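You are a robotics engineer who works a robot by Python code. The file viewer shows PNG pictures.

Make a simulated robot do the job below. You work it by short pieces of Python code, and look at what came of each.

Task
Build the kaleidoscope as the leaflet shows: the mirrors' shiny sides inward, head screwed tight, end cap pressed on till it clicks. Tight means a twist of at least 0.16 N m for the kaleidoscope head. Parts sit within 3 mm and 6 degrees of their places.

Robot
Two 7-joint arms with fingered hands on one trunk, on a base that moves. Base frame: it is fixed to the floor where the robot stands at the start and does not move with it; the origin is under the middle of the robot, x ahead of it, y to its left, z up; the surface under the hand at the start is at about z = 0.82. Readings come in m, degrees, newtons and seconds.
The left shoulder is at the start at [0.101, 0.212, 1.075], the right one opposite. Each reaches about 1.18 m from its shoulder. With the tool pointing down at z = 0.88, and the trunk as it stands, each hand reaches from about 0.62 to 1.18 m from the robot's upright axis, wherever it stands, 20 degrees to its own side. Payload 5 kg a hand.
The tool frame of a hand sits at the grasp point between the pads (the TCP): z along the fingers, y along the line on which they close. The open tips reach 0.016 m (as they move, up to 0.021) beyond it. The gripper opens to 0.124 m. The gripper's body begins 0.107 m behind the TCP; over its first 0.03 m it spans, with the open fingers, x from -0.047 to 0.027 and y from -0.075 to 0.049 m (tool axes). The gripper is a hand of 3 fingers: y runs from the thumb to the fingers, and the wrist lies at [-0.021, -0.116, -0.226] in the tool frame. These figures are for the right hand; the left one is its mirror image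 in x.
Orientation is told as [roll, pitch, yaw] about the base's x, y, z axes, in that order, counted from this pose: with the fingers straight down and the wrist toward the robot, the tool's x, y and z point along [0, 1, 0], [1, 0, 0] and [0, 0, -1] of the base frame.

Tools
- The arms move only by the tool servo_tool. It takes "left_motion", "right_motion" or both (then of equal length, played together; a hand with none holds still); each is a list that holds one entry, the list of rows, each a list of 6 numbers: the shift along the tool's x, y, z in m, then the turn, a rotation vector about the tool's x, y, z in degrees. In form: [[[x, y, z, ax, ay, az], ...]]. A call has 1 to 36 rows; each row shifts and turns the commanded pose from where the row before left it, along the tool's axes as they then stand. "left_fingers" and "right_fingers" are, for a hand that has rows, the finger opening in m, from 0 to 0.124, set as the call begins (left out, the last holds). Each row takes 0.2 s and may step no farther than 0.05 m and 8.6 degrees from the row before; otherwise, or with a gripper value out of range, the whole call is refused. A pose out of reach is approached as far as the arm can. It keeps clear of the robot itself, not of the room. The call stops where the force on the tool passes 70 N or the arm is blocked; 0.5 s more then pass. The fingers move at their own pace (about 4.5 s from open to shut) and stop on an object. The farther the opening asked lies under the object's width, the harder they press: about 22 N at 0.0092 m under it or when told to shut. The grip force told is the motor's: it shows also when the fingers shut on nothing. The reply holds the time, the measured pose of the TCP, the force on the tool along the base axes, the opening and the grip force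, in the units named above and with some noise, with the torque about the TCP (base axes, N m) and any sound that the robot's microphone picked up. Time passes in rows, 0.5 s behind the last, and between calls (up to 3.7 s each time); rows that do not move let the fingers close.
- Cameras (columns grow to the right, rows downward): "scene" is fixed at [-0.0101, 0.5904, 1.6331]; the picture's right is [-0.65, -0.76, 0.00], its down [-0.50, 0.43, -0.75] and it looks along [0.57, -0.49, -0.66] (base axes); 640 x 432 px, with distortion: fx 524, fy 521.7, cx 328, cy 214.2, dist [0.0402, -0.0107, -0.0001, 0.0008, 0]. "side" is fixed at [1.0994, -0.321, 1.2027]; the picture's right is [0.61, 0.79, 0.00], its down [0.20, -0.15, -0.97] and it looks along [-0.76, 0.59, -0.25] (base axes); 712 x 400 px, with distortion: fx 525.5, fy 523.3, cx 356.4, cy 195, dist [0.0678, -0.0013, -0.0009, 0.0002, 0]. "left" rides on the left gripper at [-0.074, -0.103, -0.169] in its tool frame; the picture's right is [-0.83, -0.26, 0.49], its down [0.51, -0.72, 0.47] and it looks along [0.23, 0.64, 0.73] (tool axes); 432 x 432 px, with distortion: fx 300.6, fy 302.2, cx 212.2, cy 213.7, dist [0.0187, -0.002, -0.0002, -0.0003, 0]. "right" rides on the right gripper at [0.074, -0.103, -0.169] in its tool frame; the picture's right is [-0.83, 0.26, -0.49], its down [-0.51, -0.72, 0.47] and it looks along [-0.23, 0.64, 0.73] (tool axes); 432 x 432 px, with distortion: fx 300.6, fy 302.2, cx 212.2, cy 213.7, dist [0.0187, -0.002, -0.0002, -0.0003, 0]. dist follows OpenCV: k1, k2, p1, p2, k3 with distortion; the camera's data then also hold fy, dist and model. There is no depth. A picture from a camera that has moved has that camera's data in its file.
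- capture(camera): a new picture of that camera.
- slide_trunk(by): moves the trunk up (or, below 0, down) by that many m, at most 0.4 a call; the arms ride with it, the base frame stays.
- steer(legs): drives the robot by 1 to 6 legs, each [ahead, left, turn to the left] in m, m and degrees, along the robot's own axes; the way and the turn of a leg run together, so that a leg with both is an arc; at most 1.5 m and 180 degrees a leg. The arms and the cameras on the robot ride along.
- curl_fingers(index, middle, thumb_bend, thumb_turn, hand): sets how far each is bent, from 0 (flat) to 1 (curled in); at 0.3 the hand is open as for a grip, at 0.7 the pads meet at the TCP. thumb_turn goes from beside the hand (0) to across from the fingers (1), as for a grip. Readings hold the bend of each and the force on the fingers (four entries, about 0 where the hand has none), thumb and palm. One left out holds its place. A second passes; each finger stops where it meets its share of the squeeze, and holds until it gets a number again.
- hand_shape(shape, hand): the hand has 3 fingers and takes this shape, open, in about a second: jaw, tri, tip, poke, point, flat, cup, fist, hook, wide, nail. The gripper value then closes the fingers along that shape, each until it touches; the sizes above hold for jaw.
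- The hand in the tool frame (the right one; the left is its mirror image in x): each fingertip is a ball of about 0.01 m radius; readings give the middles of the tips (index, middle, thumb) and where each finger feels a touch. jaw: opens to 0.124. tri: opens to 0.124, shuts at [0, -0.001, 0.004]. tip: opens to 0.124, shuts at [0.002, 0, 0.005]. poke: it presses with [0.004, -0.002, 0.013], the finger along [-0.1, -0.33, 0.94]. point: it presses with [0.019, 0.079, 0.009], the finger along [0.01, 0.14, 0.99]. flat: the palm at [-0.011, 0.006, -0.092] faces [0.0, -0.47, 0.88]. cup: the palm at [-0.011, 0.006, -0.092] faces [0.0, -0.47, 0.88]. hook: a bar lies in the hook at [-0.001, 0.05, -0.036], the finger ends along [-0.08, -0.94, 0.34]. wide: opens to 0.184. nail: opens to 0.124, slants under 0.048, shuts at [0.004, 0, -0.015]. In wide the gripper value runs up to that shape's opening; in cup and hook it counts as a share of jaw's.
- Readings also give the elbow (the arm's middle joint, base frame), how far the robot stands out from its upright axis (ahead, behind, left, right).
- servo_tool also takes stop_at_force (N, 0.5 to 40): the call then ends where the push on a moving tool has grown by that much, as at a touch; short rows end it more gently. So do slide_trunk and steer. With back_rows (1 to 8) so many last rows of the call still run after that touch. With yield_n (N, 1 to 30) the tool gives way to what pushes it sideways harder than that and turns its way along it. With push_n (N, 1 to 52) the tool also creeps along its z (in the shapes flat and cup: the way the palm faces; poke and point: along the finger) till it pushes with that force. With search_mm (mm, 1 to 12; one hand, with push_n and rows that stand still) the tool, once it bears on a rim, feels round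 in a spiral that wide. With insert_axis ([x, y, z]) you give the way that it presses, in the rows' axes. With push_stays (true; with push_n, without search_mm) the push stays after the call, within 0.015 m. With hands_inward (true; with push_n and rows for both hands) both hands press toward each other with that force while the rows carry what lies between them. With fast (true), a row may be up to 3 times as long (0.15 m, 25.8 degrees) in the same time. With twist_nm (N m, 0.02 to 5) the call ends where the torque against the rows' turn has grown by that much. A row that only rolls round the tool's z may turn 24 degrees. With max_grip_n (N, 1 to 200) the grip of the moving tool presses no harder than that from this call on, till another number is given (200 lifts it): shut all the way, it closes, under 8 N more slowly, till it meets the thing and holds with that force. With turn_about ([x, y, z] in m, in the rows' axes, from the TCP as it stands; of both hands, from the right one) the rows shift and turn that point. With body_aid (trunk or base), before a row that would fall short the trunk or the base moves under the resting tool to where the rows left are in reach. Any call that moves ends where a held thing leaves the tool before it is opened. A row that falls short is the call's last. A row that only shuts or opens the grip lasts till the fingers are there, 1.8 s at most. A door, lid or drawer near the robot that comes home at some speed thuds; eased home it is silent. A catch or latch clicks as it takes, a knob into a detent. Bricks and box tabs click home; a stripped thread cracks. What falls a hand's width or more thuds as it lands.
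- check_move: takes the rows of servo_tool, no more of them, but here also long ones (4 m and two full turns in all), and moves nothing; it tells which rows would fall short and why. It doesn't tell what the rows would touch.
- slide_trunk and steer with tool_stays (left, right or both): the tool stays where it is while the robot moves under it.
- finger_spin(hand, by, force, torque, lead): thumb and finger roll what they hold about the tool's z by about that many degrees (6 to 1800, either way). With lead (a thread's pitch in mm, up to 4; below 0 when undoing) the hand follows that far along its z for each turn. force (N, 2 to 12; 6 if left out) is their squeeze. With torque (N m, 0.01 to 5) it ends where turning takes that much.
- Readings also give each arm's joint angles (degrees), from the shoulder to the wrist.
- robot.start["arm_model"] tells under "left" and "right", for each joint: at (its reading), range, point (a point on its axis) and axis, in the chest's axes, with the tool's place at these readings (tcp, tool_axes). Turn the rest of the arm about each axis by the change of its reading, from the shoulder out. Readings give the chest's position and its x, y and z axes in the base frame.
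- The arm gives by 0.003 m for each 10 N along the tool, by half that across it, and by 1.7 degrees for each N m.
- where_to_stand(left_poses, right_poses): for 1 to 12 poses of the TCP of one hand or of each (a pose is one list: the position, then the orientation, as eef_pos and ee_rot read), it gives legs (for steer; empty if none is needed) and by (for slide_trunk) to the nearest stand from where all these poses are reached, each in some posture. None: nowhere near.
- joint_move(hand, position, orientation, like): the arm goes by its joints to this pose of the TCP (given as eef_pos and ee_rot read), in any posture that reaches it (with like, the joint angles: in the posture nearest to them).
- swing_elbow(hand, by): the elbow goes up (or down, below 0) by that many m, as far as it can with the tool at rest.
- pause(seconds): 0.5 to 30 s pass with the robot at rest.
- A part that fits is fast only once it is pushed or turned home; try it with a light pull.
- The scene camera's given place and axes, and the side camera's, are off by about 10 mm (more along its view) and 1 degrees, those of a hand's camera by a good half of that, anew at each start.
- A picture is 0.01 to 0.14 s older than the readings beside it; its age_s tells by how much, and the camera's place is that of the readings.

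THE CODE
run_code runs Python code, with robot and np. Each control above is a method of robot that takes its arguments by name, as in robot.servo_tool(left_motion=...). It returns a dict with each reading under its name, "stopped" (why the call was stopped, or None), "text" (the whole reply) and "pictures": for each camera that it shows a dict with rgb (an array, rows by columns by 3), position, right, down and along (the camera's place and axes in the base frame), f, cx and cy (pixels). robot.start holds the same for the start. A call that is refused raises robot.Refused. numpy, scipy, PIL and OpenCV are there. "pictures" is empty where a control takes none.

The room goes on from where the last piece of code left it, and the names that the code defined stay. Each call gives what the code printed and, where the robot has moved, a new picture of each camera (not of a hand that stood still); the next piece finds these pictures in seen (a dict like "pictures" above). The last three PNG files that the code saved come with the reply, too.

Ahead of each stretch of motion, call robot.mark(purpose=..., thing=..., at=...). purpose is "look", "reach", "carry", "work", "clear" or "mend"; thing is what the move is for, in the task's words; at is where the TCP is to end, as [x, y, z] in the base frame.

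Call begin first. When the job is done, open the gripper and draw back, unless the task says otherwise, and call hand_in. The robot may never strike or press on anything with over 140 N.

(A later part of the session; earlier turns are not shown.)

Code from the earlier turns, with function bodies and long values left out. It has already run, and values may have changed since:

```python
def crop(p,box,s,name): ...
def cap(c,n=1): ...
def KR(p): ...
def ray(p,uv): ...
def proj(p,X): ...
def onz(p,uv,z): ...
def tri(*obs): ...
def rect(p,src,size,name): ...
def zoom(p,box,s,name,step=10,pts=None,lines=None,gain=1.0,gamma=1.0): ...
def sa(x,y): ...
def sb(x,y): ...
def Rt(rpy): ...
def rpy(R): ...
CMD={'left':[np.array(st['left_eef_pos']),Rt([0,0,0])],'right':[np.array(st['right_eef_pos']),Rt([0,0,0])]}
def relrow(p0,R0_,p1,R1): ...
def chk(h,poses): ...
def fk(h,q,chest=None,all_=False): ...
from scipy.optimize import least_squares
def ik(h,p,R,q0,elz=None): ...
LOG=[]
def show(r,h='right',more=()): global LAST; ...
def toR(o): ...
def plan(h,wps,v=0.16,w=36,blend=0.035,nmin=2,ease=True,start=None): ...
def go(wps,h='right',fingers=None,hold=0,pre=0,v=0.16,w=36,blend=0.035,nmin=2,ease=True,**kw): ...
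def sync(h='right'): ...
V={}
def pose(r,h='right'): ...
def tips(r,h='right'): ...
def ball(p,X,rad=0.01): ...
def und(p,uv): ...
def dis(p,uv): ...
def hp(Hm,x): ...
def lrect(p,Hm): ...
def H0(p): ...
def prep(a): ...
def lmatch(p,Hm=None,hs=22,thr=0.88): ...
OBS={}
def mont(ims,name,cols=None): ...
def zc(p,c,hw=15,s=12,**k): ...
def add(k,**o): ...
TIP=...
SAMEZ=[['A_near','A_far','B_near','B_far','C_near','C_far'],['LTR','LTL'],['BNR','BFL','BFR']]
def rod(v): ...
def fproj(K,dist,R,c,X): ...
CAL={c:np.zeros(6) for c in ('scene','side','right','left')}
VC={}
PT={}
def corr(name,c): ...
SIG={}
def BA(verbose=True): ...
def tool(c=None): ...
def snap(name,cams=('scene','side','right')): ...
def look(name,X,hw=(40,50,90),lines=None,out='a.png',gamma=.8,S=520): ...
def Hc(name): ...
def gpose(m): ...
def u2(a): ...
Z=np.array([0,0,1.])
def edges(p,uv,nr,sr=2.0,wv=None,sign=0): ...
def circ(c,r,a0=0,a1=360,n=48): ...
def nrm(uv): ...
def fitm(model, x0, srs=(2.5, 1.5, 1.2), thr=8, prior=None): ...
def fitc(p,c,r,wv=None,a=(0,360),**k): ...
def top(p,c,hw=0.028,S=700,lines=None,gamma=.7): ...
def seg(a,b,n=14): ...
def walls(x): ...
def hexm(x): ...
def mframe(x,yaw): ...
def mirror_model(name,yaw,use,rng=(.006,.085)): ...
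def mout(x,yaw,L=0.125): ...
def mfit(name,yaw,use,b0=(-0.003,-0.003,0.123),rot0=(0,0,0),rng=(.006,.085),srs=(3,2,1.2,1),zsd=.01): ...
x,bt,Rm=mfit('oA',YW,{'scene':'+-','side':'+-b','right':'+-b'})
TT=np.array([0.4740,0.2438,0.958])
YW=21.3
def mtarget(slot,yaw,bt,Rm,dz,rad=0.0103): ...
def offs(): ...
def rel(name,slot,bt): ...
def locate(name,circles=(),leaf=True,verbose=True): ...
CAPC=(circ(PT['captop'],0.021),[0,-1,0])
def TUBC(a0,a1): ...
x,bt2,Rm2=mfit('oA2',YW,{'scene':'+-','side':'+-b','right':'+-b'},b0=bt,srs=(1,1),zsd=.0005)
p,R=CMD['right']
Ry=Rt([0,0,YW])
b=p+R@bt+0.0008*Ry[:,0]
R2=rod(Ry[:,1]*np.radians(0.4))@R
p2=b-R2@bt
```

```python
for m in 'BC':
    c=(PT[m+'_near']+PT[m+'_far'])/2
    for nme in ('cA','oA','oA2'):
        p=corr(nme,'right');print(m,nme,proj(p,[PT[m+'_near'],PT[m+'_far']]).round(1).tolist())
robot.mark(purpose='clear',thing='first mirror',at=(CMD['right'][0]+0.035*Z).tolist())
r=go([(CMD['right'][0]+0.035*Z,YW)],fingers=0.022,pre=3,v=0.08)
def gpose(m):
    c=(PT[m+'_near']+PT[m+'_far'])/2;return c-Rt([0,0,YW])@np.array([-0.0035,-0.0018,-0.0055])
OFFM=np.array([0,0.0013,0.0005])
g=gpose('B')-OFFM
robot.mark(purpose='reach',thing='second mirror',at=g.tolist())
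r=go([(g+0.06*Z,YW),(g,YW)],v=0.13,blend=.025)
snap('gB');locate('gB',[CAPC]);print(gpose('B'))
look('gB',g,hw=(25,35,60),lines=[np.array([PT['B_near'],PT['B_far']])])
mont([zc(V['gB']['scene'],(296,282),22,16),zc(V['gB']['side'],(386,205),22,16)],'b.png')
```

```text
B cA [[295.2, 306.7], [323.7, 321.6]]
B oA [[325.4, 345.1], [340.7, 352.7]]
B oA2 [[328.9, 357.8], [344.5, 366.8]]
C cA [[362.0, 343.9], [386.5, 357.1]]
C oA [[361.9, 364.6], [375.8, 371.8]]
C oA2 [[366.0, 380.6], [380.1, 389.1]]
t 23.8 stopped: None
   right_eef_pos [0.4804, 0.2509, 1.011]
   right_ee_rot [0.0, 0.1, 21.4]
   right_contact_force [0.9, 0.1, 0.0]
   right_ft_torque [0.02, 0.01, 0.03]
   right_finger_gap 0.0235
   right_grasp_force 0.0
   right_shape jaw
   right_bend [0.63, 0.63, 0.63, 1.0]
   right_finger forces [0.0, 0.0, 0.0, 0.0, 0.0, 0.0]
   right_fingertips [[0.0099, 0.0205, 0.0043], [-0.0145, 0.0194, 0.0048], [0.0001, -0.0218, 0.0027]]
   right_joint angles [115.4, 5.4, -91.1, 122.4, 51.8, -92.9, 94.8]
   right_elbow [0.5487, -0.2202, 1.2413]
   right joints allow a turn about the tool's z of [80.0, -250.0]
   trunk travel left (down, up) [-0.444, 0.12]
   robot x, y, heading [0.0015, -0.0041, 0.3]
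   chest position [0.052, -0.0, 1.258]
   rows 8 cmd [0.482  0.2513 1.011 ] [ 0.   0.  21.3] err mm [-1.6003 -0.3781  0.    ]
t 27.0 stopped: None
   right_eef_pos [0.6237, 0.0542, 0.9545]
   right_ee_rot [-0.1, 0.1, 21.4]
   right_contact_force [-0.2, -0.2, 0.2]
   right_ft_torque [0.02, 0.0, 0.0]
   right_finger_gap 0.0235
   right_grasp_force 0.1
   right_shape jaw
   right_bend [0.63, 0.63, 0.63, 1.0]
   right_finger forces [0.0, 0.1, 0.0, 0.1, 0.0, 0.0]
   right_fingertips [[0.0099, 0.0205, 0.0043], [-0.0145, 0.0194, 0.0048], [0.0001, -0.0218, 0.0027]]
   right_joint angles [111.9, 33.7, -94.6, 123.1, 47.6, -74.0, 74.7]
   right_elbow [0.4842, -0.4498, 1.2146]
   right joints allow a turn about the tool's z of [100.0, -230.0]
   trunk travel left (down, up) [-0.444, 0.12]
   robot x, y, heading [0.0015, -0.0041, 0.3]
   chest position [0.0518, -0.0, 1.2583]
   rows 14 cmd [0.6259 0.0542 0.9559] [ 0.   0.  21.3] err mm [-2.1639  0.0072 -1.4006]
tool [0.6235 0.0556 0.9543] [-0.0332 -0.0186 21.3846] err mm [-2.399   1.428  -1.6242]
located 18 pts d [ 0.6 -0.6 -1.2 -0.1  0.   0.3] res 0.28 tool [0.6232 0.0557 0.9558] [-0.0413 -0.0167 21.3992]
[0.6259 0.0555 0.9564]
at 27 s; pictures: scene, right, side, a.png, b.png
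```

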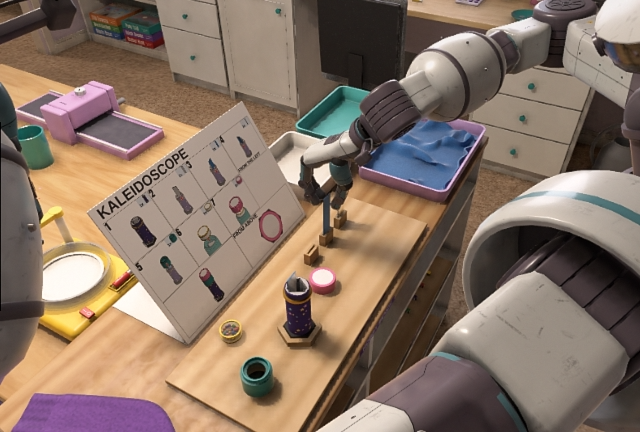

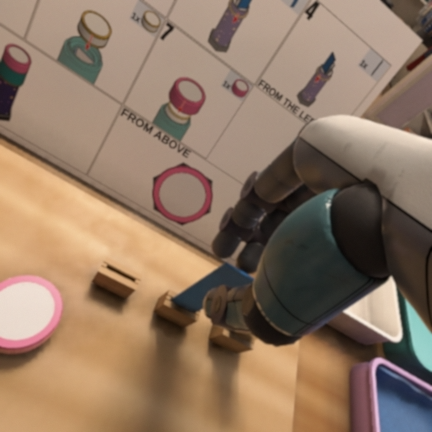

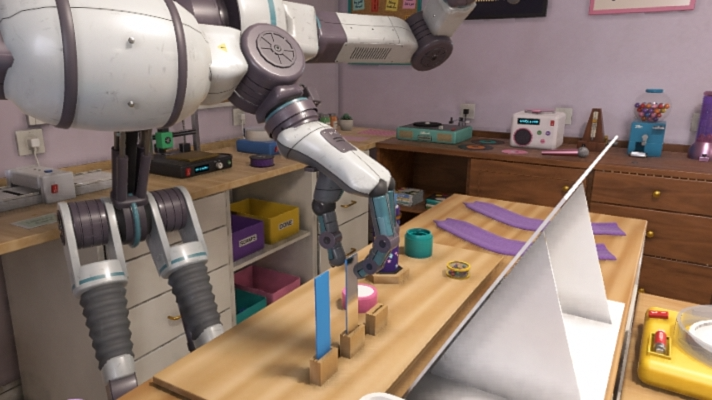

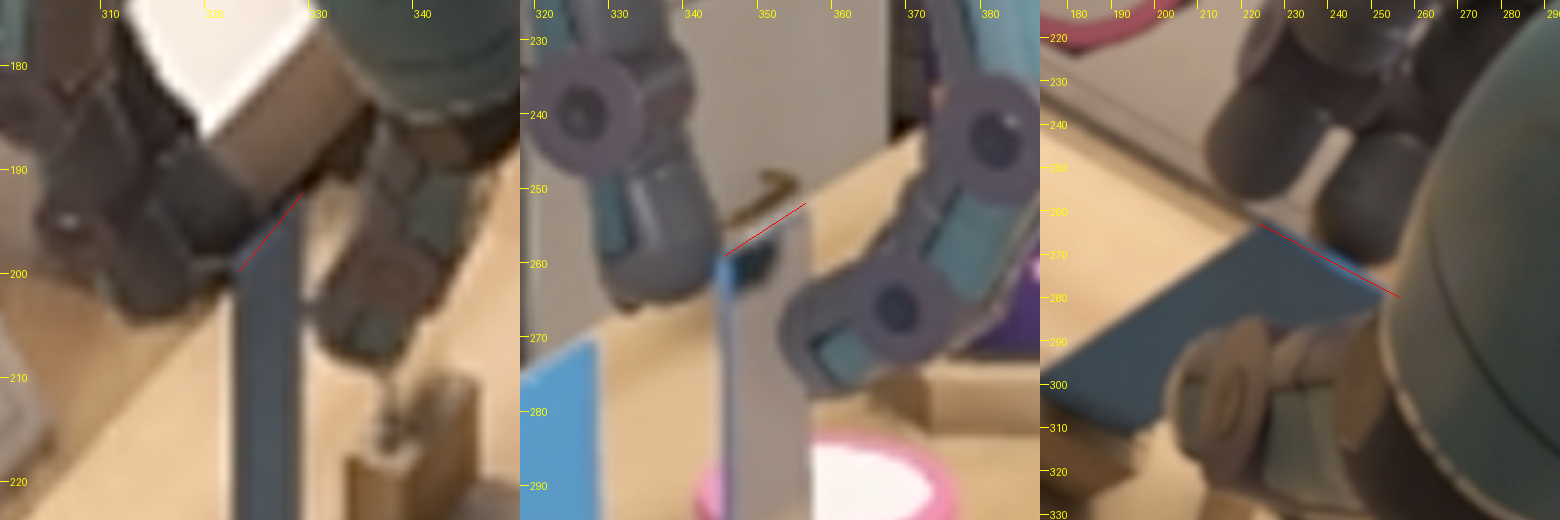

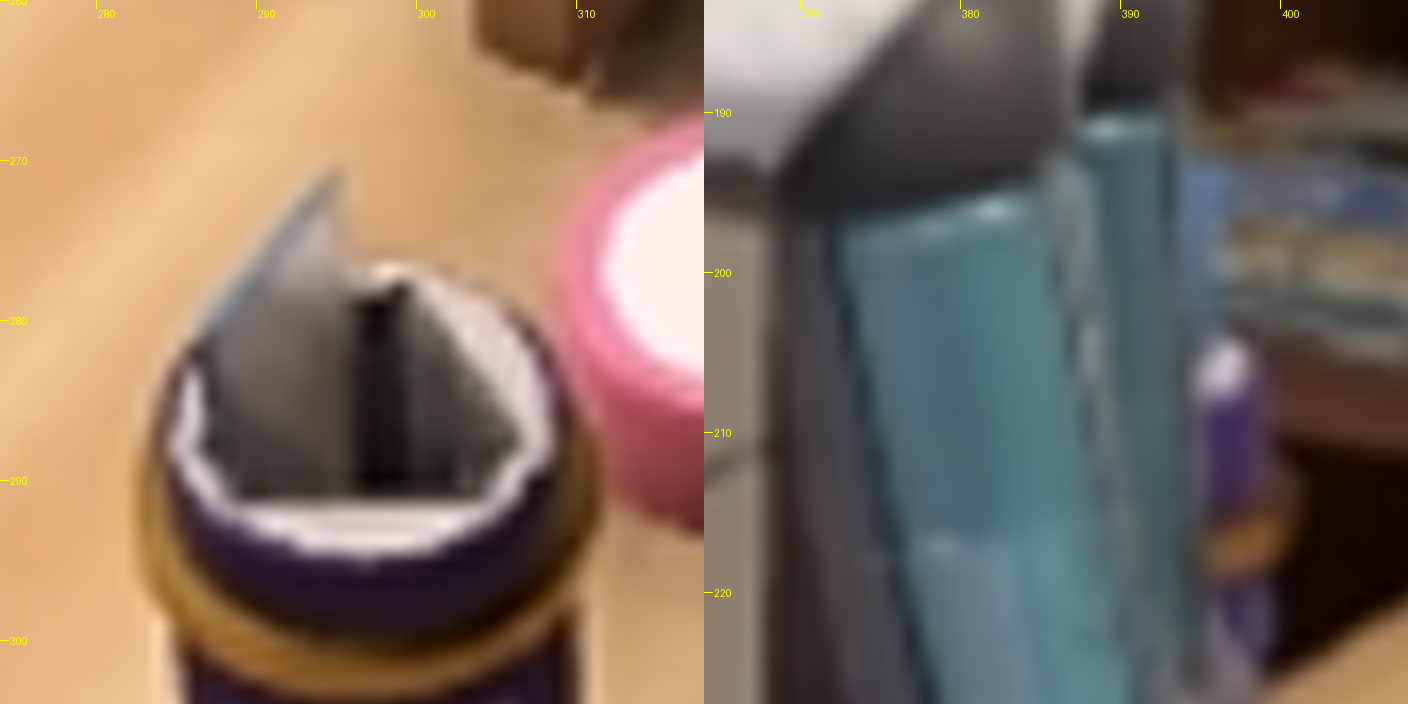

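```python
ps=corr('gB','scene')
for z in (0.972,0.976,0.980):
    print(z,[(Rt([0,0,YW]).T@(onz(ps,u,z)-TT)*1000).round(1) for u in [(286.5,281.2),(295.2,271)]])
r=go([(CMD['right'][0]+[0.0023,-0.0006,0.0006],YW)],fingers=0.0,hold=5,max_grip_n=15,ease=False)
snap('cB');look('cB',g,hw=(25,35,60),lines=[np.array([PT['B_near'],PT['B_far']])])
```

```text
0.972 [array([  9.8,  13.3, -14. ]), array([-17.3,  12.7, -14. ])]
0.976 [array([ 12.7,  11.2, -18. ]), array([-14.2,  10.6, -18. ])]
0.98 [array([ 15.6,   9.1, -22. ]), array([-11.1,   8.5, -22. ])]
t 29.0 stopped: None
   right_eef_pos [0.6262, 0.0539, 0.9572]
   right_ee_rot [-0.1, 0.1, 21.4]
   right_contact_force [0.1, -0.4, 0.8]
   right_mean force [0.04, -0.1, 0.06]
   right_ft_torque [0.0, -0.04, 0.0]
   right_finger_gap 0.0002
   right_grasp_force 15.0
   right_shape jaw
   right_bend [0.71, 0.7, 0.7, 1.0]
   right_finger forces [7.1, 6.1, 0.1, 0.0, 12.7, 0.0]
   right_fingertips [[0.0083, 0.0085, 0.0041], [-0.014, 0.0087, 0.005], [0.0004, -0.0091, 0.0032]]
   right_touch [[0.0089, 0.0011, 0.004], [-0.0149, 0.0003, 0.0053], [0.0002, -0.0009, 0.0033]]
   right_joint angles [111.9, 33.8, -94.5, 122.8, 47.7, -73.8, 74.4]
   right_elbow [0.4835, -0.448, 1.2123]
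   right joints allow a turn about the tool's z of [100.0, -230.0]
   trunk travel left (down, up) [-0.444, 0.12]
   robot x, y, heading [0.0015, -0.0041, 0.3]
   chest position [0.0521, -0.0, 1.2583]
   rows 7 cmd [0.6282 0.0536 0.9565] [ 0.   0.  21.3] err mm [-1.9639  0.3072  0.6994]
tool [0.6257 0.0543 0.956 ] [ 0.1008  0.0238 21.4381] err mm [-2.431   0.6655 -0.4735]
at 29 s; pictures: scene, right, side, a.png
```

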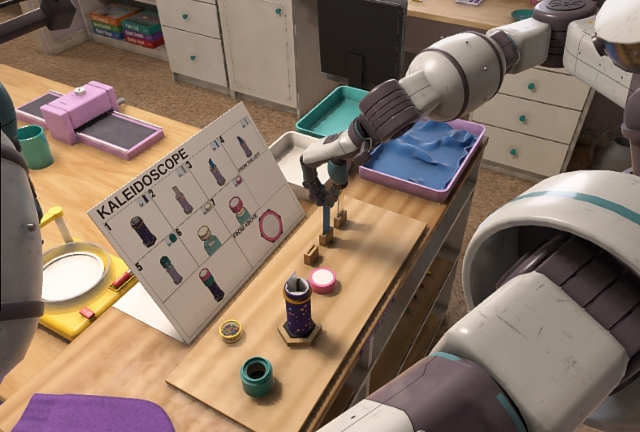

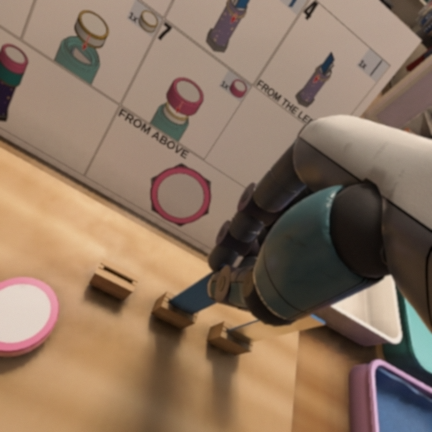

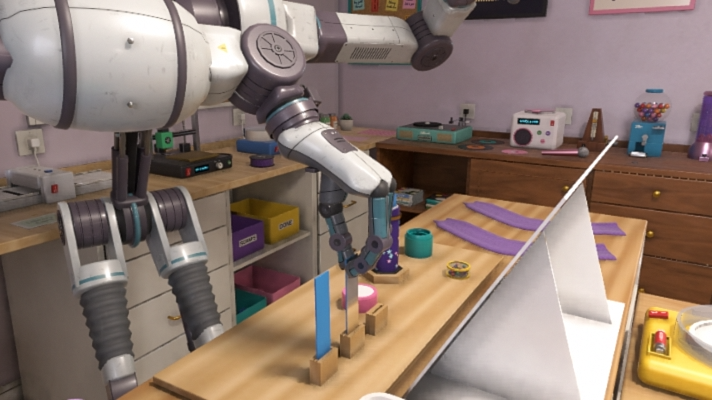

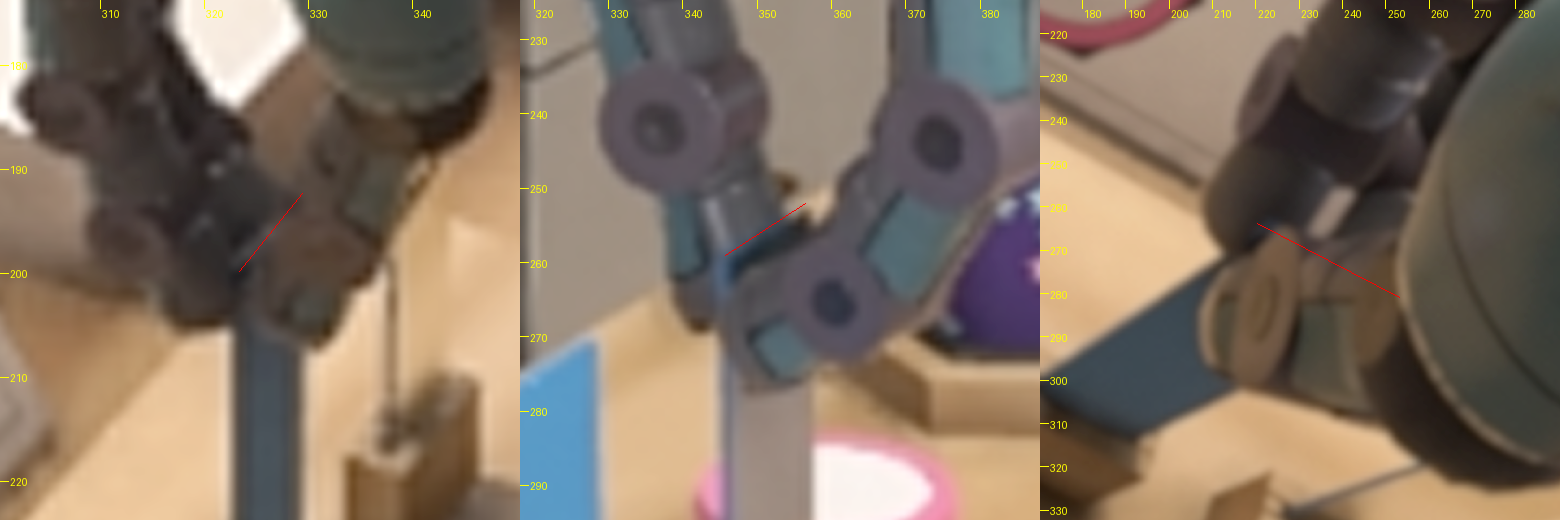

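```python
SB,YB=YW-120,YW+60
tgt,R=mtarget(SB,YB,np.array([-0.003,-0.003,0.124]),rod(np.radians([1.5,0,1])),0.029)
robot.mark(purpose='carry',thing='second mirror',at=[float(tgt[0]),float(tgt[1]),0.994])
p0=CMD['right'][0].copy()
r=go([(p0+0.07*Z,YW),(p0+0.175*Z+[-0.02,0.026,0],YW+8),(tgt+0.02*Z,R),(tgt,R)],v=0.11,blend=0.05,hold=1)
snap('oB');locate('oB',[CAPC,TUBC(150,310)]);look('oB',TT+0.05*Z,hw=(40,60,60))
```

```text
t 33.6 stopped: None
   right_eef_pos [0.4667, 0.2354, 1.1116]
   right_ee_rot [0.2, -1.4, 82.2]
   right_contact_force [0.1, -0.1, -0.8]
   right_ft_torque [-0.04, 0.01, -0.02]
   right_finger_gap 0.0002
   right_grasp_force 14.9
   right_shape jaw
   right_bend [0.7, 0.71, 0.7, 1.0]
   right_finger forces [7.8, 5.6, 0.0, 0.1, 13.3, 0.0]
   right_fingertips [[0.0095, 0.0078, 0.004], [-0.0159, 0.0071, 0.0042], [-0.0001, -0.0101, 0.0027]]
   right_touch [[0.0087, 0.0013, 0.0035], [-0.0157, -0.0001, 0.0036], [-0.0015, -0.0019, 0.003]]
   right_joint angles [118.5, 17.9, -81.3, 120.2, 82.2, -61.1, 23.6]
   right_elbow [0.5386, -0.3254, 1.2743]
   right joints allow a turn about the tool's z of [160.0, -190.0]
   trunk travel left (down, up) [-0.444, 0.12]
   robot x, y, heading [0.0015, -0.0041, 0.3]
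   chest position [0.0511, 0.0009, 1.2591]
   rows 22 cmd [0.4694 0.2338 1.111 ] [-0.0131 -1.4999 82.3002] err mm [-2.7079  1.6203  0.5646]
tool [0.4677 0.2351 1.1104] [ 0.08   -1.5713 82.1728] err mm [-1.7059  1.3562 -0.6561]
located 10 pts d [ 0.4 -0.9  1.   1.3  0.7 -0.1] res 0.45 tool [0.468  0.2362 1.1102] [ 0.0953 -1.4884 82.1511]
at 34 s; pictures: scene, right, side, a.png
```

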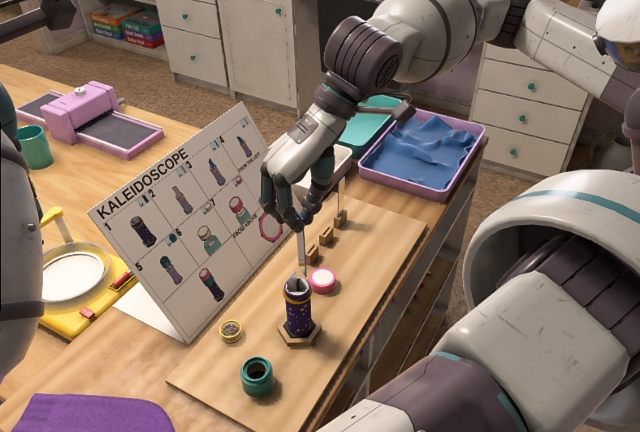

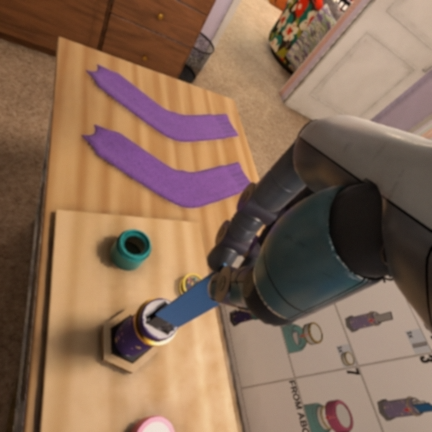

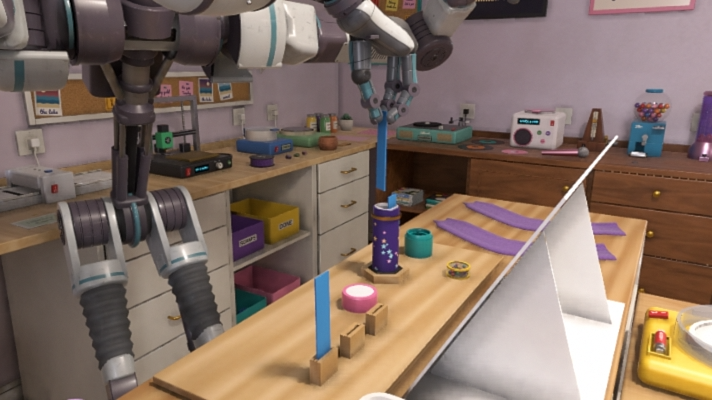

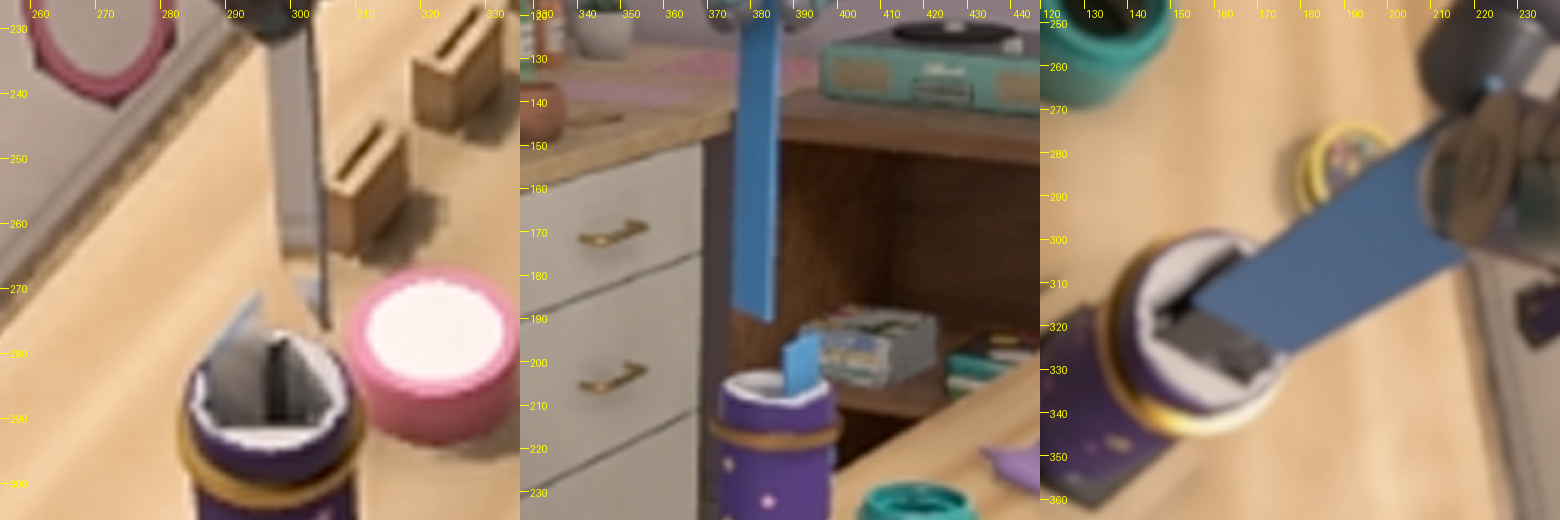

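```python
import inspect
VPR=np.array([.0007]*3+[.0013]*3)
def BA(verbose=True):
    cams=list(CAL);hv=[k for k in OBS if k[1] in('left','right')]
    cnt={}
    for k,o in OBS.items():
        for n in o:cnt.setdefault(n,[]).append(k)
    names=[n for n in cnt if len(cnt[n])>1];idx={n:i for i,n in enumerate(names)}
    X0=np.array([tri(*[(corr(*k),OBS[k][n]) for k in cnt[n]])[0] for n in names])
    base={k:(*KR(V[k[0]][k[1]]),V[k[0]][k[1]]['position'],V[k[0]][k[1]]['dist']) for k in set(OBS)|{t[0] for t in TIP}}
    ob={k:([idx[n] for n in o if n in idx],np.array([o[n] for n in o if n in idx]),np.array([SIG.get(n,.35) for n in o if n in idx])[:,None]) for k,o in OBS.items()}
    ob={k:o for k,o in ob.items() if len(o[0])}
    tX=[tips(V[t[0][0]]['r'])[t[1]] for t in TIP];Li=[idx[n] for n in names if n[0]=='L' and n[1:].isdigit()]
    n0=6*(len(cams)+len(hv))
    def pr(x,k,X):
        K,R,c,dist=base[k];d=x[6*cams.index(k[1]):][:6]
        if k in hv:d=d+x[6*(4+hv.index(k)):][:6]
        return fproj(K,dist,rod(d[3:])@R,c+R.T@d[:3],X)
    def f(x):
        X=x[n0:].reshape(-1,3);e=[]
        for k,(ii,uv,sg) in ob.items():e.append(((pr(x,k,X[ii])-uv)/sg).ravel())
        for t,Xt in zip(TIP,tX):e.append((pr(x,t[0],Xt)[0]-t[2])/(t[3]*1.4))
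        for i,c in enumerate(cams):e.append(x[6*i:6*i+6]/(np.array([.008,.008,.014,.014,.014,.014])*(1 if i<2 else .6)))
        for i in range(len(hv)):e.append(x[6*(4+i):][:6]/VPR)
        for g in SAMEZ:
            z=X[[idx[n] for n in g if n in idx],2];e.append((z-z.mean())/.0003)
        Y=X[Li];A_=np.c_[Y[:,1:],np.ones(len(Y))];e.append((A_@np.linalg.lstsq(A_,Y[:,0],rcond=None)[0]-Y[:,0])/.0002)
        return np.concatenate(e)
    x0=np.r_[np.concatenate([CAL[c] for c in cams]),np.zeros(6*len(hv)),X0.ravel()]
    s=least_squares(f,x0,loss='soft_l1',f_scale=2,x_scale=.001,max_nfev=40);x=s.x
    sd=np.sqrt(np.diag(np.linalg.inv(s.jac.T@s.jac)))
    for i,c in enumerate(cams):CAL[c]=x[6*i:6*i+6];print(c,CAL[c][:3]*1000,np.degrees(CAL[c][3:]),'sd',(sd[6*i:6*i+3]*1000).round(1))
    for i,k in enumerate(hv):VC[k]=x[6*(4+i):][:6]
    X=x[n0:].reshape(-1,3)
    for n in names:
        PT[n]=X[idx[n]]
        if verbose and idx[n] not in Li:print(n,PT[n],(sd[n0+3*idx[n]:][:3]*1000).round(1),[round(float(np.linalg.norm(pr(x,k,PT[n])[0]-OBS[k][n])),1) for k in cnt[n]])
    print('rms',{k[0]+k[1][:2]:round(float(np.sqrt(((pr(x,k,X[ii])-uv)**2).mean())),2) for k,(ii,uv,sg) in ob.items()})
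for n,cs in [('oB',[TUBC(0,210)]),('oA2',[CAPC,TUBC(75,320)]),('iA',[CAPC]),('gB',[CAPC])]:
    OBS[(n,'right')]=locate(n,cs)
for n,a in [('oB',(-30,215)),('oA2',(75,320)),('iA',(100,270))]:
    p=corr(n,'right');o=fitc(p,PT['tubetop'],0.0202,wv=[0,-1,0],a=a,srs=(2,1.2,1));print('tube',n,o);add((n,'right'),tubetop=tuple(proj(p,o[0])[0]))
for n in ('oA2','iA'):
    p=corr(n,'right');o=fitc(p,PT['captop'],0.021,wv=[0,-1,0]);print('cap',n,o);add((n,'right'),captop=tuple(proj(p,o[0])[0]))
BA()
CAPC=(circ(PT['captop'],0.021),[0,-1,0])
locate('oB',[TUBC(0,210)])
x,bt,Rm=mfit('oB',YB,{'scene':'+-','side':'+-b','right':'+-b'},b0=(-0.003,-0.003,0.124))
look('oB',TT+0.05*Z,hw=(35,50,50),lines=[mout(x,YB)])
def slots(c):
    o=[]
    for k in range(3):
        a=YW+120*k;o.append(np.array([c+r_*u2(a)+l*u2(a+90) for r_,l in [(.0075,-.014),(.0133,-.014),(.0133,.014),(.0075,.014)]]))
    return o
mont([top(corr('oB','right'),TT,.025,lines=slots(TT)),top(corr('oA2','right'),TT,.025,lines=slots(TT))],'b.png')
```

```text
located 10 pts d [ 0.6 -1.6  1.   2.   0.4 -2. ] res 0.55 tool [0.4679 0.2367 1.1105] [ 0.1418 -1.4911 82.0453]
located 13 pts d [ 1.7 -1.  -0.5 -2.5 -1.  -0.2] res 0.2 tool [0.4832 0.2517 1.0845] [-1.3435 -1.8634 24.3602]
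located 14 pts d [ 0.6 -0.5 -0.2 -0.1 -0.4  0.3] res 0.19 tool [0.4829 0.252  0.9761] [-1.2566 -1.8644 24.4288]
located 18 pts d [ 0.6 -0.6 -1.2 -0.1  0.   0.3] res 0.28 tool [0.6232 0.0557 0.9558] [-0.0413 -0.0167 21.3992]
tube oB (array([0.4729, 0.2437, 0.9579]), np.float64(0.0197), 0.11, 24)
tube oA2 (array([0.4736, 0.2439, 0.9579]), np.float64(0.0202), 0.2, 46)
tube iA (array([0.4716, 0.2432, 0.9579]), np.float64(0.0189), 0.19, 44)
cap oA2 (array([0.5344, 0.1393, 0.8558]), np.float64(0.021), 0.0, 48)
cap iA (array([0.5345, 0.1393, 0.8558]), np.float64(0.0209), 0.1, 48)
scene [15.6842 -2.4613 -6.7269] [-0.0024  1.0625  0.4942] sd [2.5 1.9 2. ]
side [ 2.5229  1.2016 -3.2723] [ 0.4323 -0.6601  0.2743] sd [2.  2.5 2.2]
right [-4.7531  1.5491 -3.9156] [ 0.1031  0.4338 -0.4257] sd [0.7 0.7 0.9]
left [0.4056 3.1199 6.442 ] [ 0.6599 -0.4074 -0.2362] sd [1.7 1.6 1.7]
A_near [0.5982 0.1241 0.9618] [0.7 0.5 0.7] [0.1, 0.1, 0.1]
A_far [0.6077 0.0992 0.9617] [0.7 0.5 0.7] [0.1, 0.1, 0.0]
B_near [0.6204 0.064  0.9616] [1.  0.8 0.8] [0.4, 0.3]
B_far [0.6311 0.039  0.9617] [1.  0.8 0.8] [0.1, 0.1]
C_near [0.6447 0.0026 0.9617] [1.  0.8 0.8] [0.1, 0.1]
C_far [ 0.6549 -0.0219  0.962 ] [0.7 0.6 0.7] [0.3, 0.1, 0.0, 0.3]
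tubetop [0.4737 0.2434 0.9566] [0.7 0.5 0.8] [0.1, 0.2, 0.2, 0.1, 0.2, 0.4]
captop [0.5349 0.139  0.8551] [0.7 0.5 0.9] [0.1, 0.0, 0.2, 0.0, 0.2, 0.1, 0.4]
celltop [0.5496 0.3456 0.8484] [1.1 0.9 1.1] [0.1, 0.1]
headtop [0.434  0.363  0.8743] [1.2 0.9 1.3] [0.2, 0.3]
LTR [0.8783 0.0794 1.0849] [1.1 0.9 0.9] [0.1, 0.1, 0.1]
LTL [0.7264 0.4715 1.0849] [1.4 0.9 1. ] [0.1, 0.2, 0.2]
BNR [ 0.5255 -0.1651  0.8318] [1.2 1.1 1.1] [0.3, 0.1]
BFR [ 0.7582 -0.0746  0.8319] [1.1 1.  1.2] [0.5, 0.3]
rms {'s1sc': 0.11, 'hAri': 0.06, 's0ri': 0.12, 's0le': 0.08, 's1le': 0.05, 's1si': 0.13, 'gAri': 0.14, 'oAri': 0.08, 'oBri': 0.16, 'oA2ri': 0.08, 'iAri': 0.14, 'gBri': 0.08}
located 10 pts d [-0.2 -0.5  0.1  0.9  0.4 -0.3] res 0.29 tool [0.4673 0.2354 1.1103] [ 0.0967 -1.5191 82.1438]
fit 0.1 193 w 0.02646011682811243 bottom [0.4703 0.2326 0.9869] rot [0.0693 0.2861 1.5059] 
 in tool [-0.0036 -0.0056  0.1233] [1.5841 0.1587 2.3547] 
 rel tube (tool axes) mm [  1.9204 -11.6251 -28.9249]
at 34 s; pictures: a.png, b.png
```

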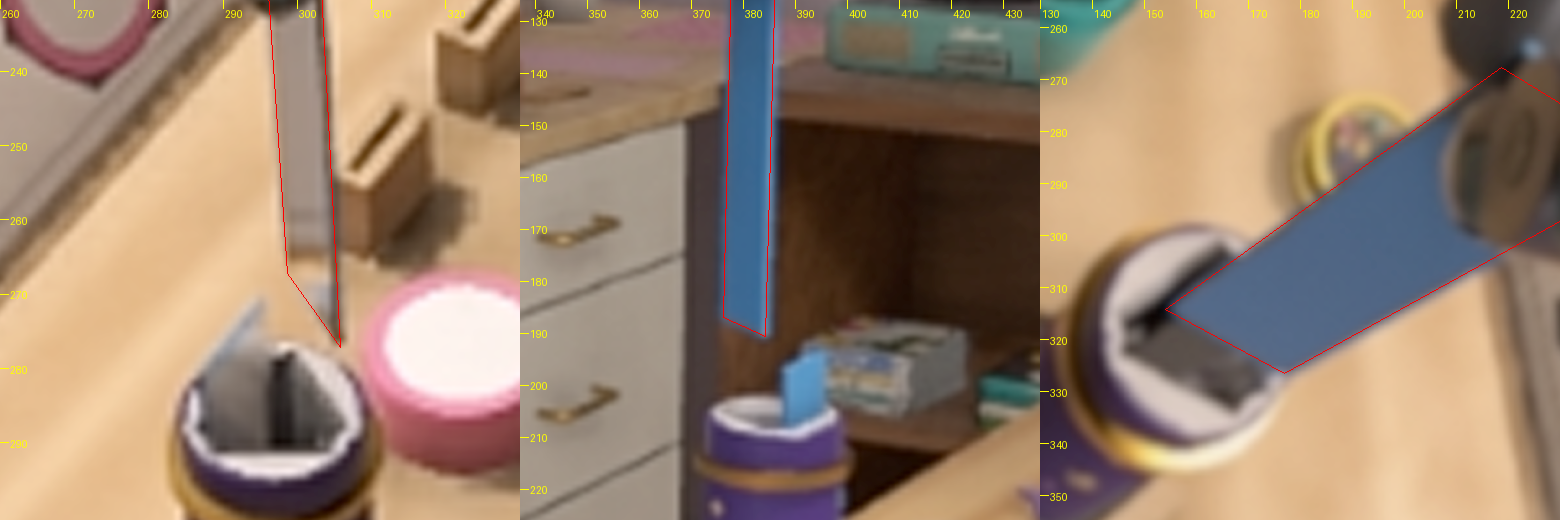

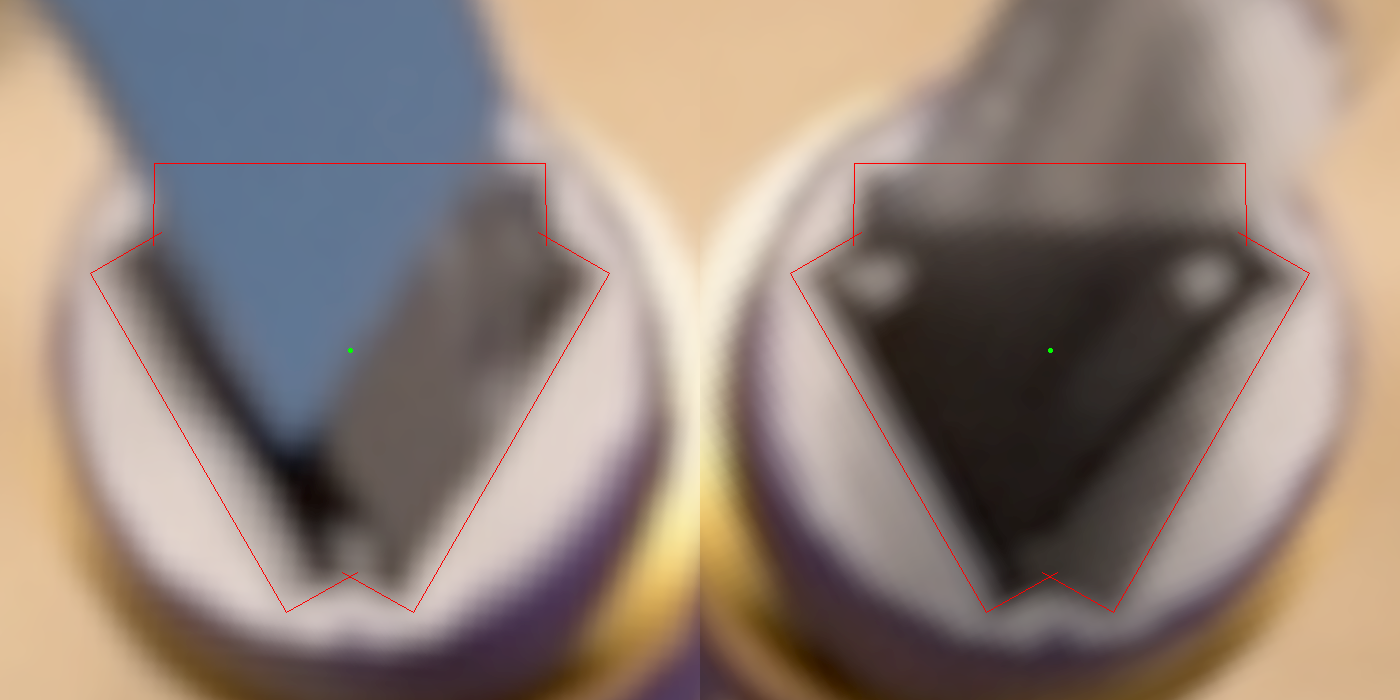

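```python
ps,pd=corr('s1','scene'),corr('s1','side')
xh,e,n=fitm(hexm,[TT[0],TT[1],0.847,np.radians(YW),.027]);print(xh[:3],np.degrees(xh[3]),xh[4],e,n)
TT=np.r_[(PT['tubetop'][:2]+xh[:2])/2,0.9567];print(TT)
off=V['oB']['T'][0]-CMD['right'][0];dR=V['oB']['T'][1].T@CMD['right'][1]
p,R=mtarget(SB,YB,bt,Rm,0.004,rad=0.0100)
r=go([(p-off+0.017*Z,R@dR),(p-off,R@dR)],v=0.03,blend=.003)
snap('oB2');locate('oB2',[TUBC(0,210)]);rel('oB2',SB,bt)
x,bt2,Rm2=mfit('oB2',YB,{'scene':'+-','side':'+-','right':'+-b'},b0=bt,srs=(1.2,1),zsd=.0003,rng=(.02,.09))
look('oB2',TT+0.01*Z,hw=(22,22,32),lines=[mout(x,YB)])
mont([top(corr('oB2','right'),TT,.025,lines=slots(TT)),top(corr('oB2','scene'),TT,.025,lines=slots(TT))],'b.png')
```

```text
[0.4743 0.2434 0.8457] 21.55393785511808 0.026855549573368026 0.1 100
[0.474  0.2434 0.9567]
t 35.5 stopped: None
   right_eef_pos [0.4709, 0.2338, 1.0825]
   right_ee_rot [-0.3, -1.3, 83.9]
   right_contact_force [-0.4, 0.3, -1.0]
   right_ft_torque [0.0, -0.04, 0.03]
   right_finger_gap 0.0002
   right_grasp_force 14.6
   right_shape jaw
   right_bend [0.7, 0.71, 0.7, 1.0]
   right_finger forces [7.6, 5.9, 0.0, 0.0, 13.5, 0.0]
   right_fingertips [[0.0095, 0.0078, 0.004], [-0.0159, 0.0071, 0.0042], [-0.0001, -0.0101, 0.0027]]
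   right_touch [[0.0093, 0.0017, 0.0044], [-0.0146, -0.0007, 0.0044], [-0.0011, -0.0026, 0.0032]]
   right_joint angles [116.9, 18.0, -83.5, 119.9, 80.7, -59.4, 21.2]
   right_elbow [0.5373, -0.3258, 1.2592]
   right joints allow a turn about the tool's z of [160.0, -190.0]
   trunk travel left (down, up) [-0.444, 0.12]
   robot x, y, heading [0.0015, -0.0041, 0.3]
   chest position [0.0509, 0.0006, 1.2596]
   rows 7 cmd [0.4708 0.2345 1.0848] [-0.3013 -1.5604 83.8138] err mm [ 0.0806 -0.7326 -2.2942]
tool [0.4713 0.2348 1.0823] [-0.2733 -1.2533 84.0054] err mm [ 0.4971  0.2245 -2.4495]
located 7 pts d [ 0.  -1.3 -1.3  0.3 -2.1 -2.4] res 0.39 tool [0.4707 0.235  1.084 ] [-0.2745 -1.3312 83.8419]
by tool pose: lateral, radial, depth [ 2.3425 11.3476 -3.9678]
fit 0.11 176 w 0.026669213374828835 bottom [0.4746 0.2319 0.9628] rot [0.4032 0.0167 0.2296] 
 in tool [-0.0036 -0.0054  0.1212] [1.7404 0.2679 2.7676] 
 rel tube (tool axes) mm [ -2.3429 -11.215   -6.0668]
at 35 s; pictures: scene, right, side, a.png, b.png
```

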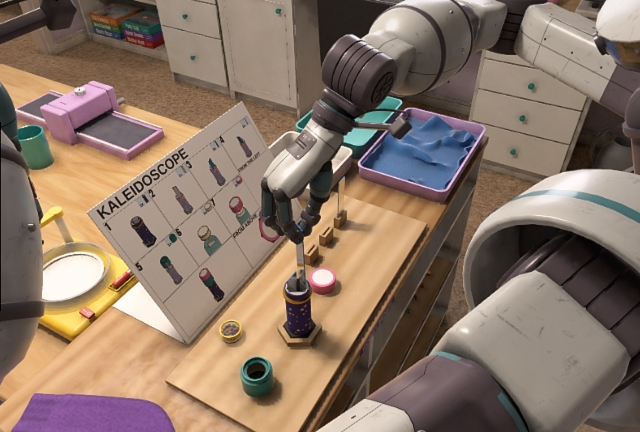

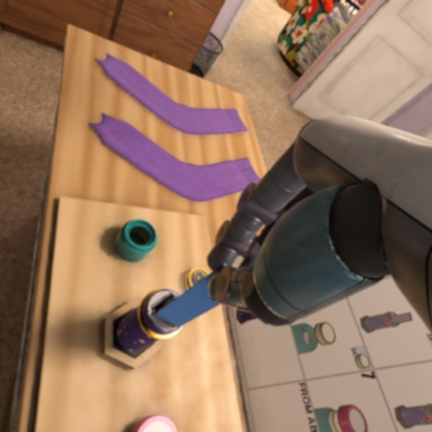

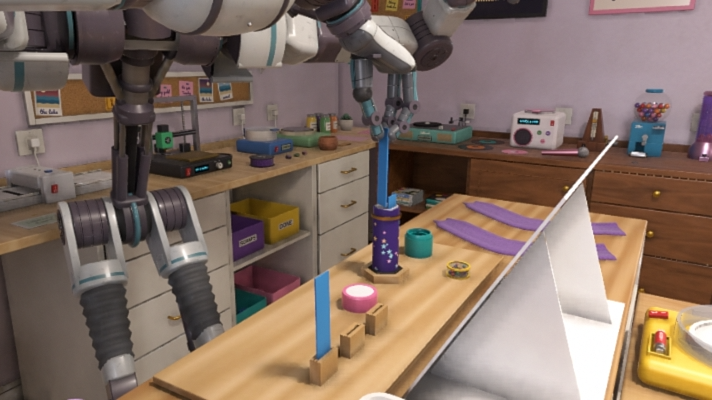

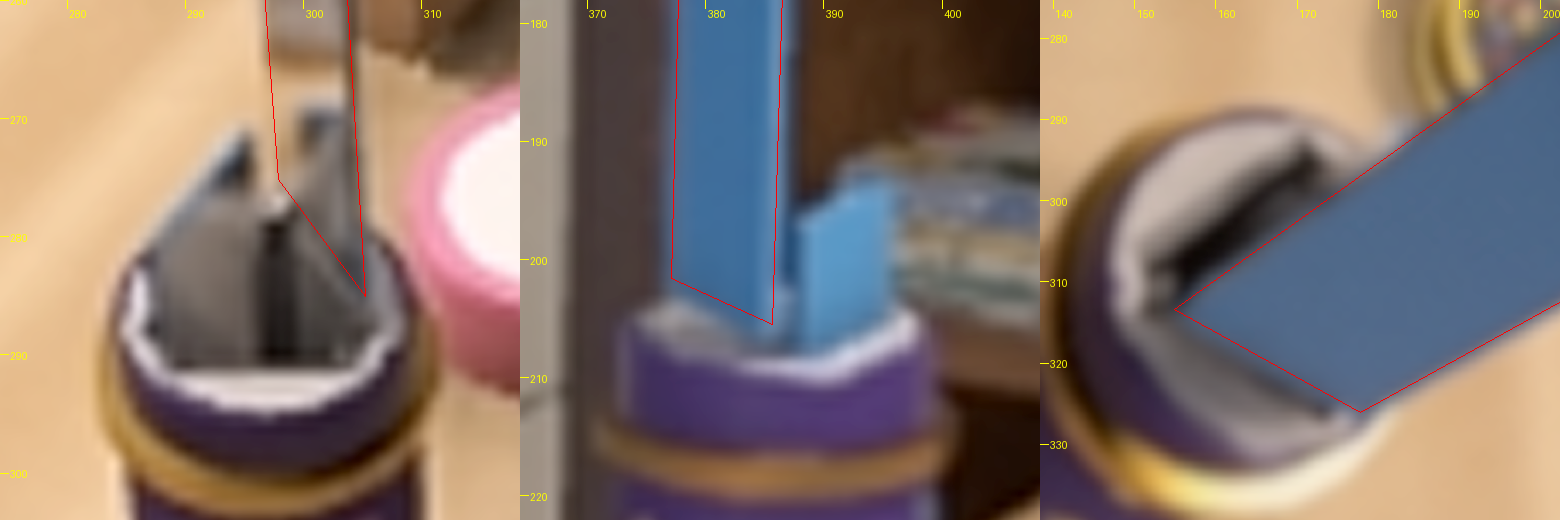

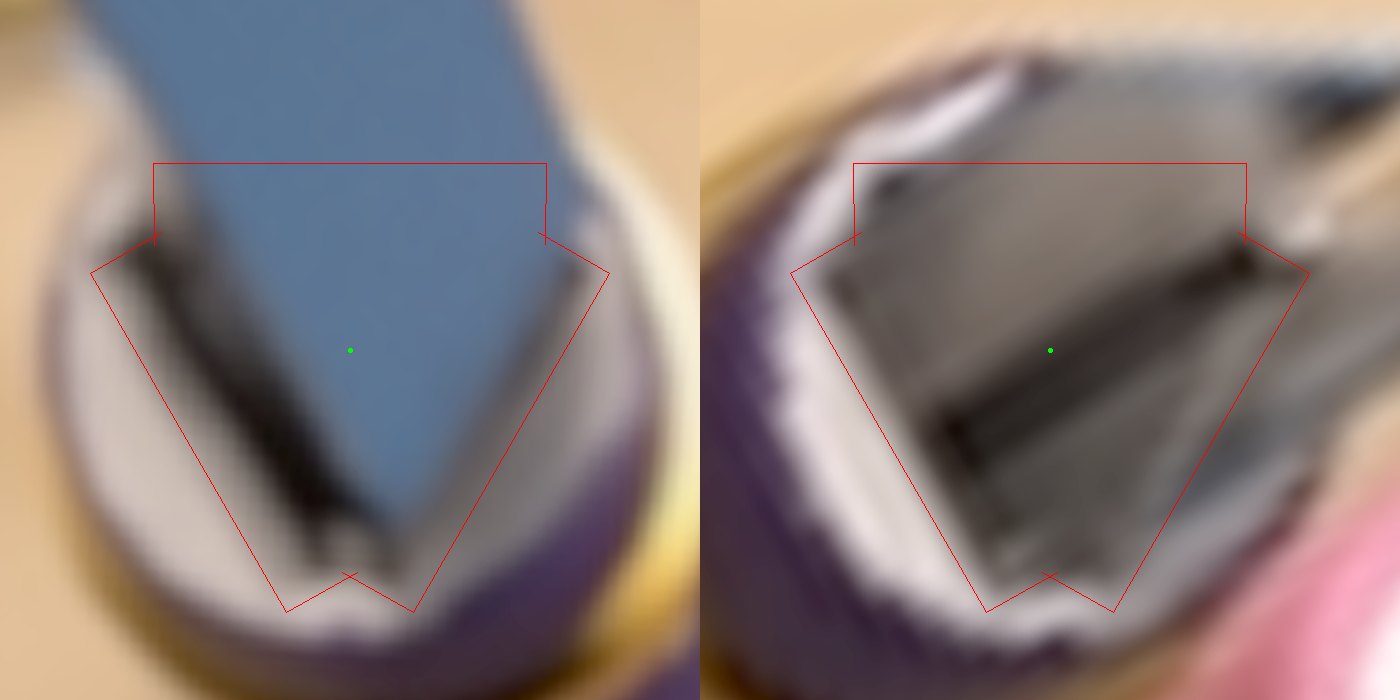

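```python
Rs=Rt([0,0,SB]);p,R=CMD['right']
r=go([(p+Rs@np.array([-0.0020,-0.0011,0.002]),R)],nmin=2,ease=False)
snap('oB3');locate('oB3',[TUBC(0,210)]);rel('oB3',SB,bt)
x,bt2,Rm2=mfit('oB3',YB,{'scene':'+-','side':'+-','right':'+-b'},b0=bt,srs=(1.2,1),zsd=.0001,rng=(.02,.09))
look('oB3',TT+0.01*Z,hw=(22,22,32),lines=[mout(x,YB)])
mont([top(corr('oB3','right'),TT,.025,lines=slots(TT)),top(corr('oB3','scene'),TT,.025,lines=slots(TT))],'b.png')
```

```text
t 36.1 stopped: None
   right_eef_pos [0.468, 0.2345, 1.0814]
   right_ee_rot [-0.3, -1.3, 83.9]
   right_contact_force [-0.8, 0.1, 0.6]
   right_ft_torque [0.0, 0.0, 0.01]
   right_finger_gap 0.0002
   right_grasp_force 14.8
   right_shape jaw
   right_bend [0.7, 0.71, 0.7, 1.0]
   right_finger forces [7.6, 5.9, 0.0, 0.1, 13.6, 0.0]
   right_fingertips [[0.0095, 0.0078, 0.004], [-0.0159, 0.0071, 0.0042], [-0.0001, -0.0101, 0.0027]]
   right_touch [[0.0081, 0.0011, 0.0037], [-0.0157, -0.0007, 0.0038], [-0.0004, -0.0022, 0.0033]]
   right_joint angles [116.8, 17.8, -83.6, 120.0, 80.4, -59.4, 21.6]
   right_elbow [0.5355, -0.322, 1.2624]
   right joints allow a turn about the tool's z of [160.0, -190.0]
   trunk travel left (down, up) [-0.444, 0.12]
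   robot x, y, heading [0.0015, -0.0041, 0.3]
   chest position [0.051, 0.0008, 1.2596]
   rows 2 cmd [0.469  0.2359 1.0828] [-0.3013 -1.5604 83.8138] err mm [-1.0088 -1.4225 -1.3942]
tool [0.4705 0.2365 1.0821] [-0.2649 -1.3114 83.9854] err mm [ 1.5349  0.5759 -0.6523]
located 6 pts d [-1.  -0.7 -0.6  0.8 -0.  -2.3] res 0.32 tool [0.4692 0.2363 1.0824] [-0.1925 -1.305  83.8656]
by tool pose: lateral, radial, depth [ 0.4661 10.2842 -2.2674]
fit 0.13 178 w 0.026824046987354726 bottom [0.4729 0.2337 0.959 ] rot [0.0907 0.1078 0.4043] 
 in tool [-0.0036 -0.0051  0.1233] [1.3979 0.2684 2.9687] 
 rel tube (tool axes) mm [-0.4458 -9.7539 -2.3116]
at 36 s; pictures: scene, side, a.png, b.png
```

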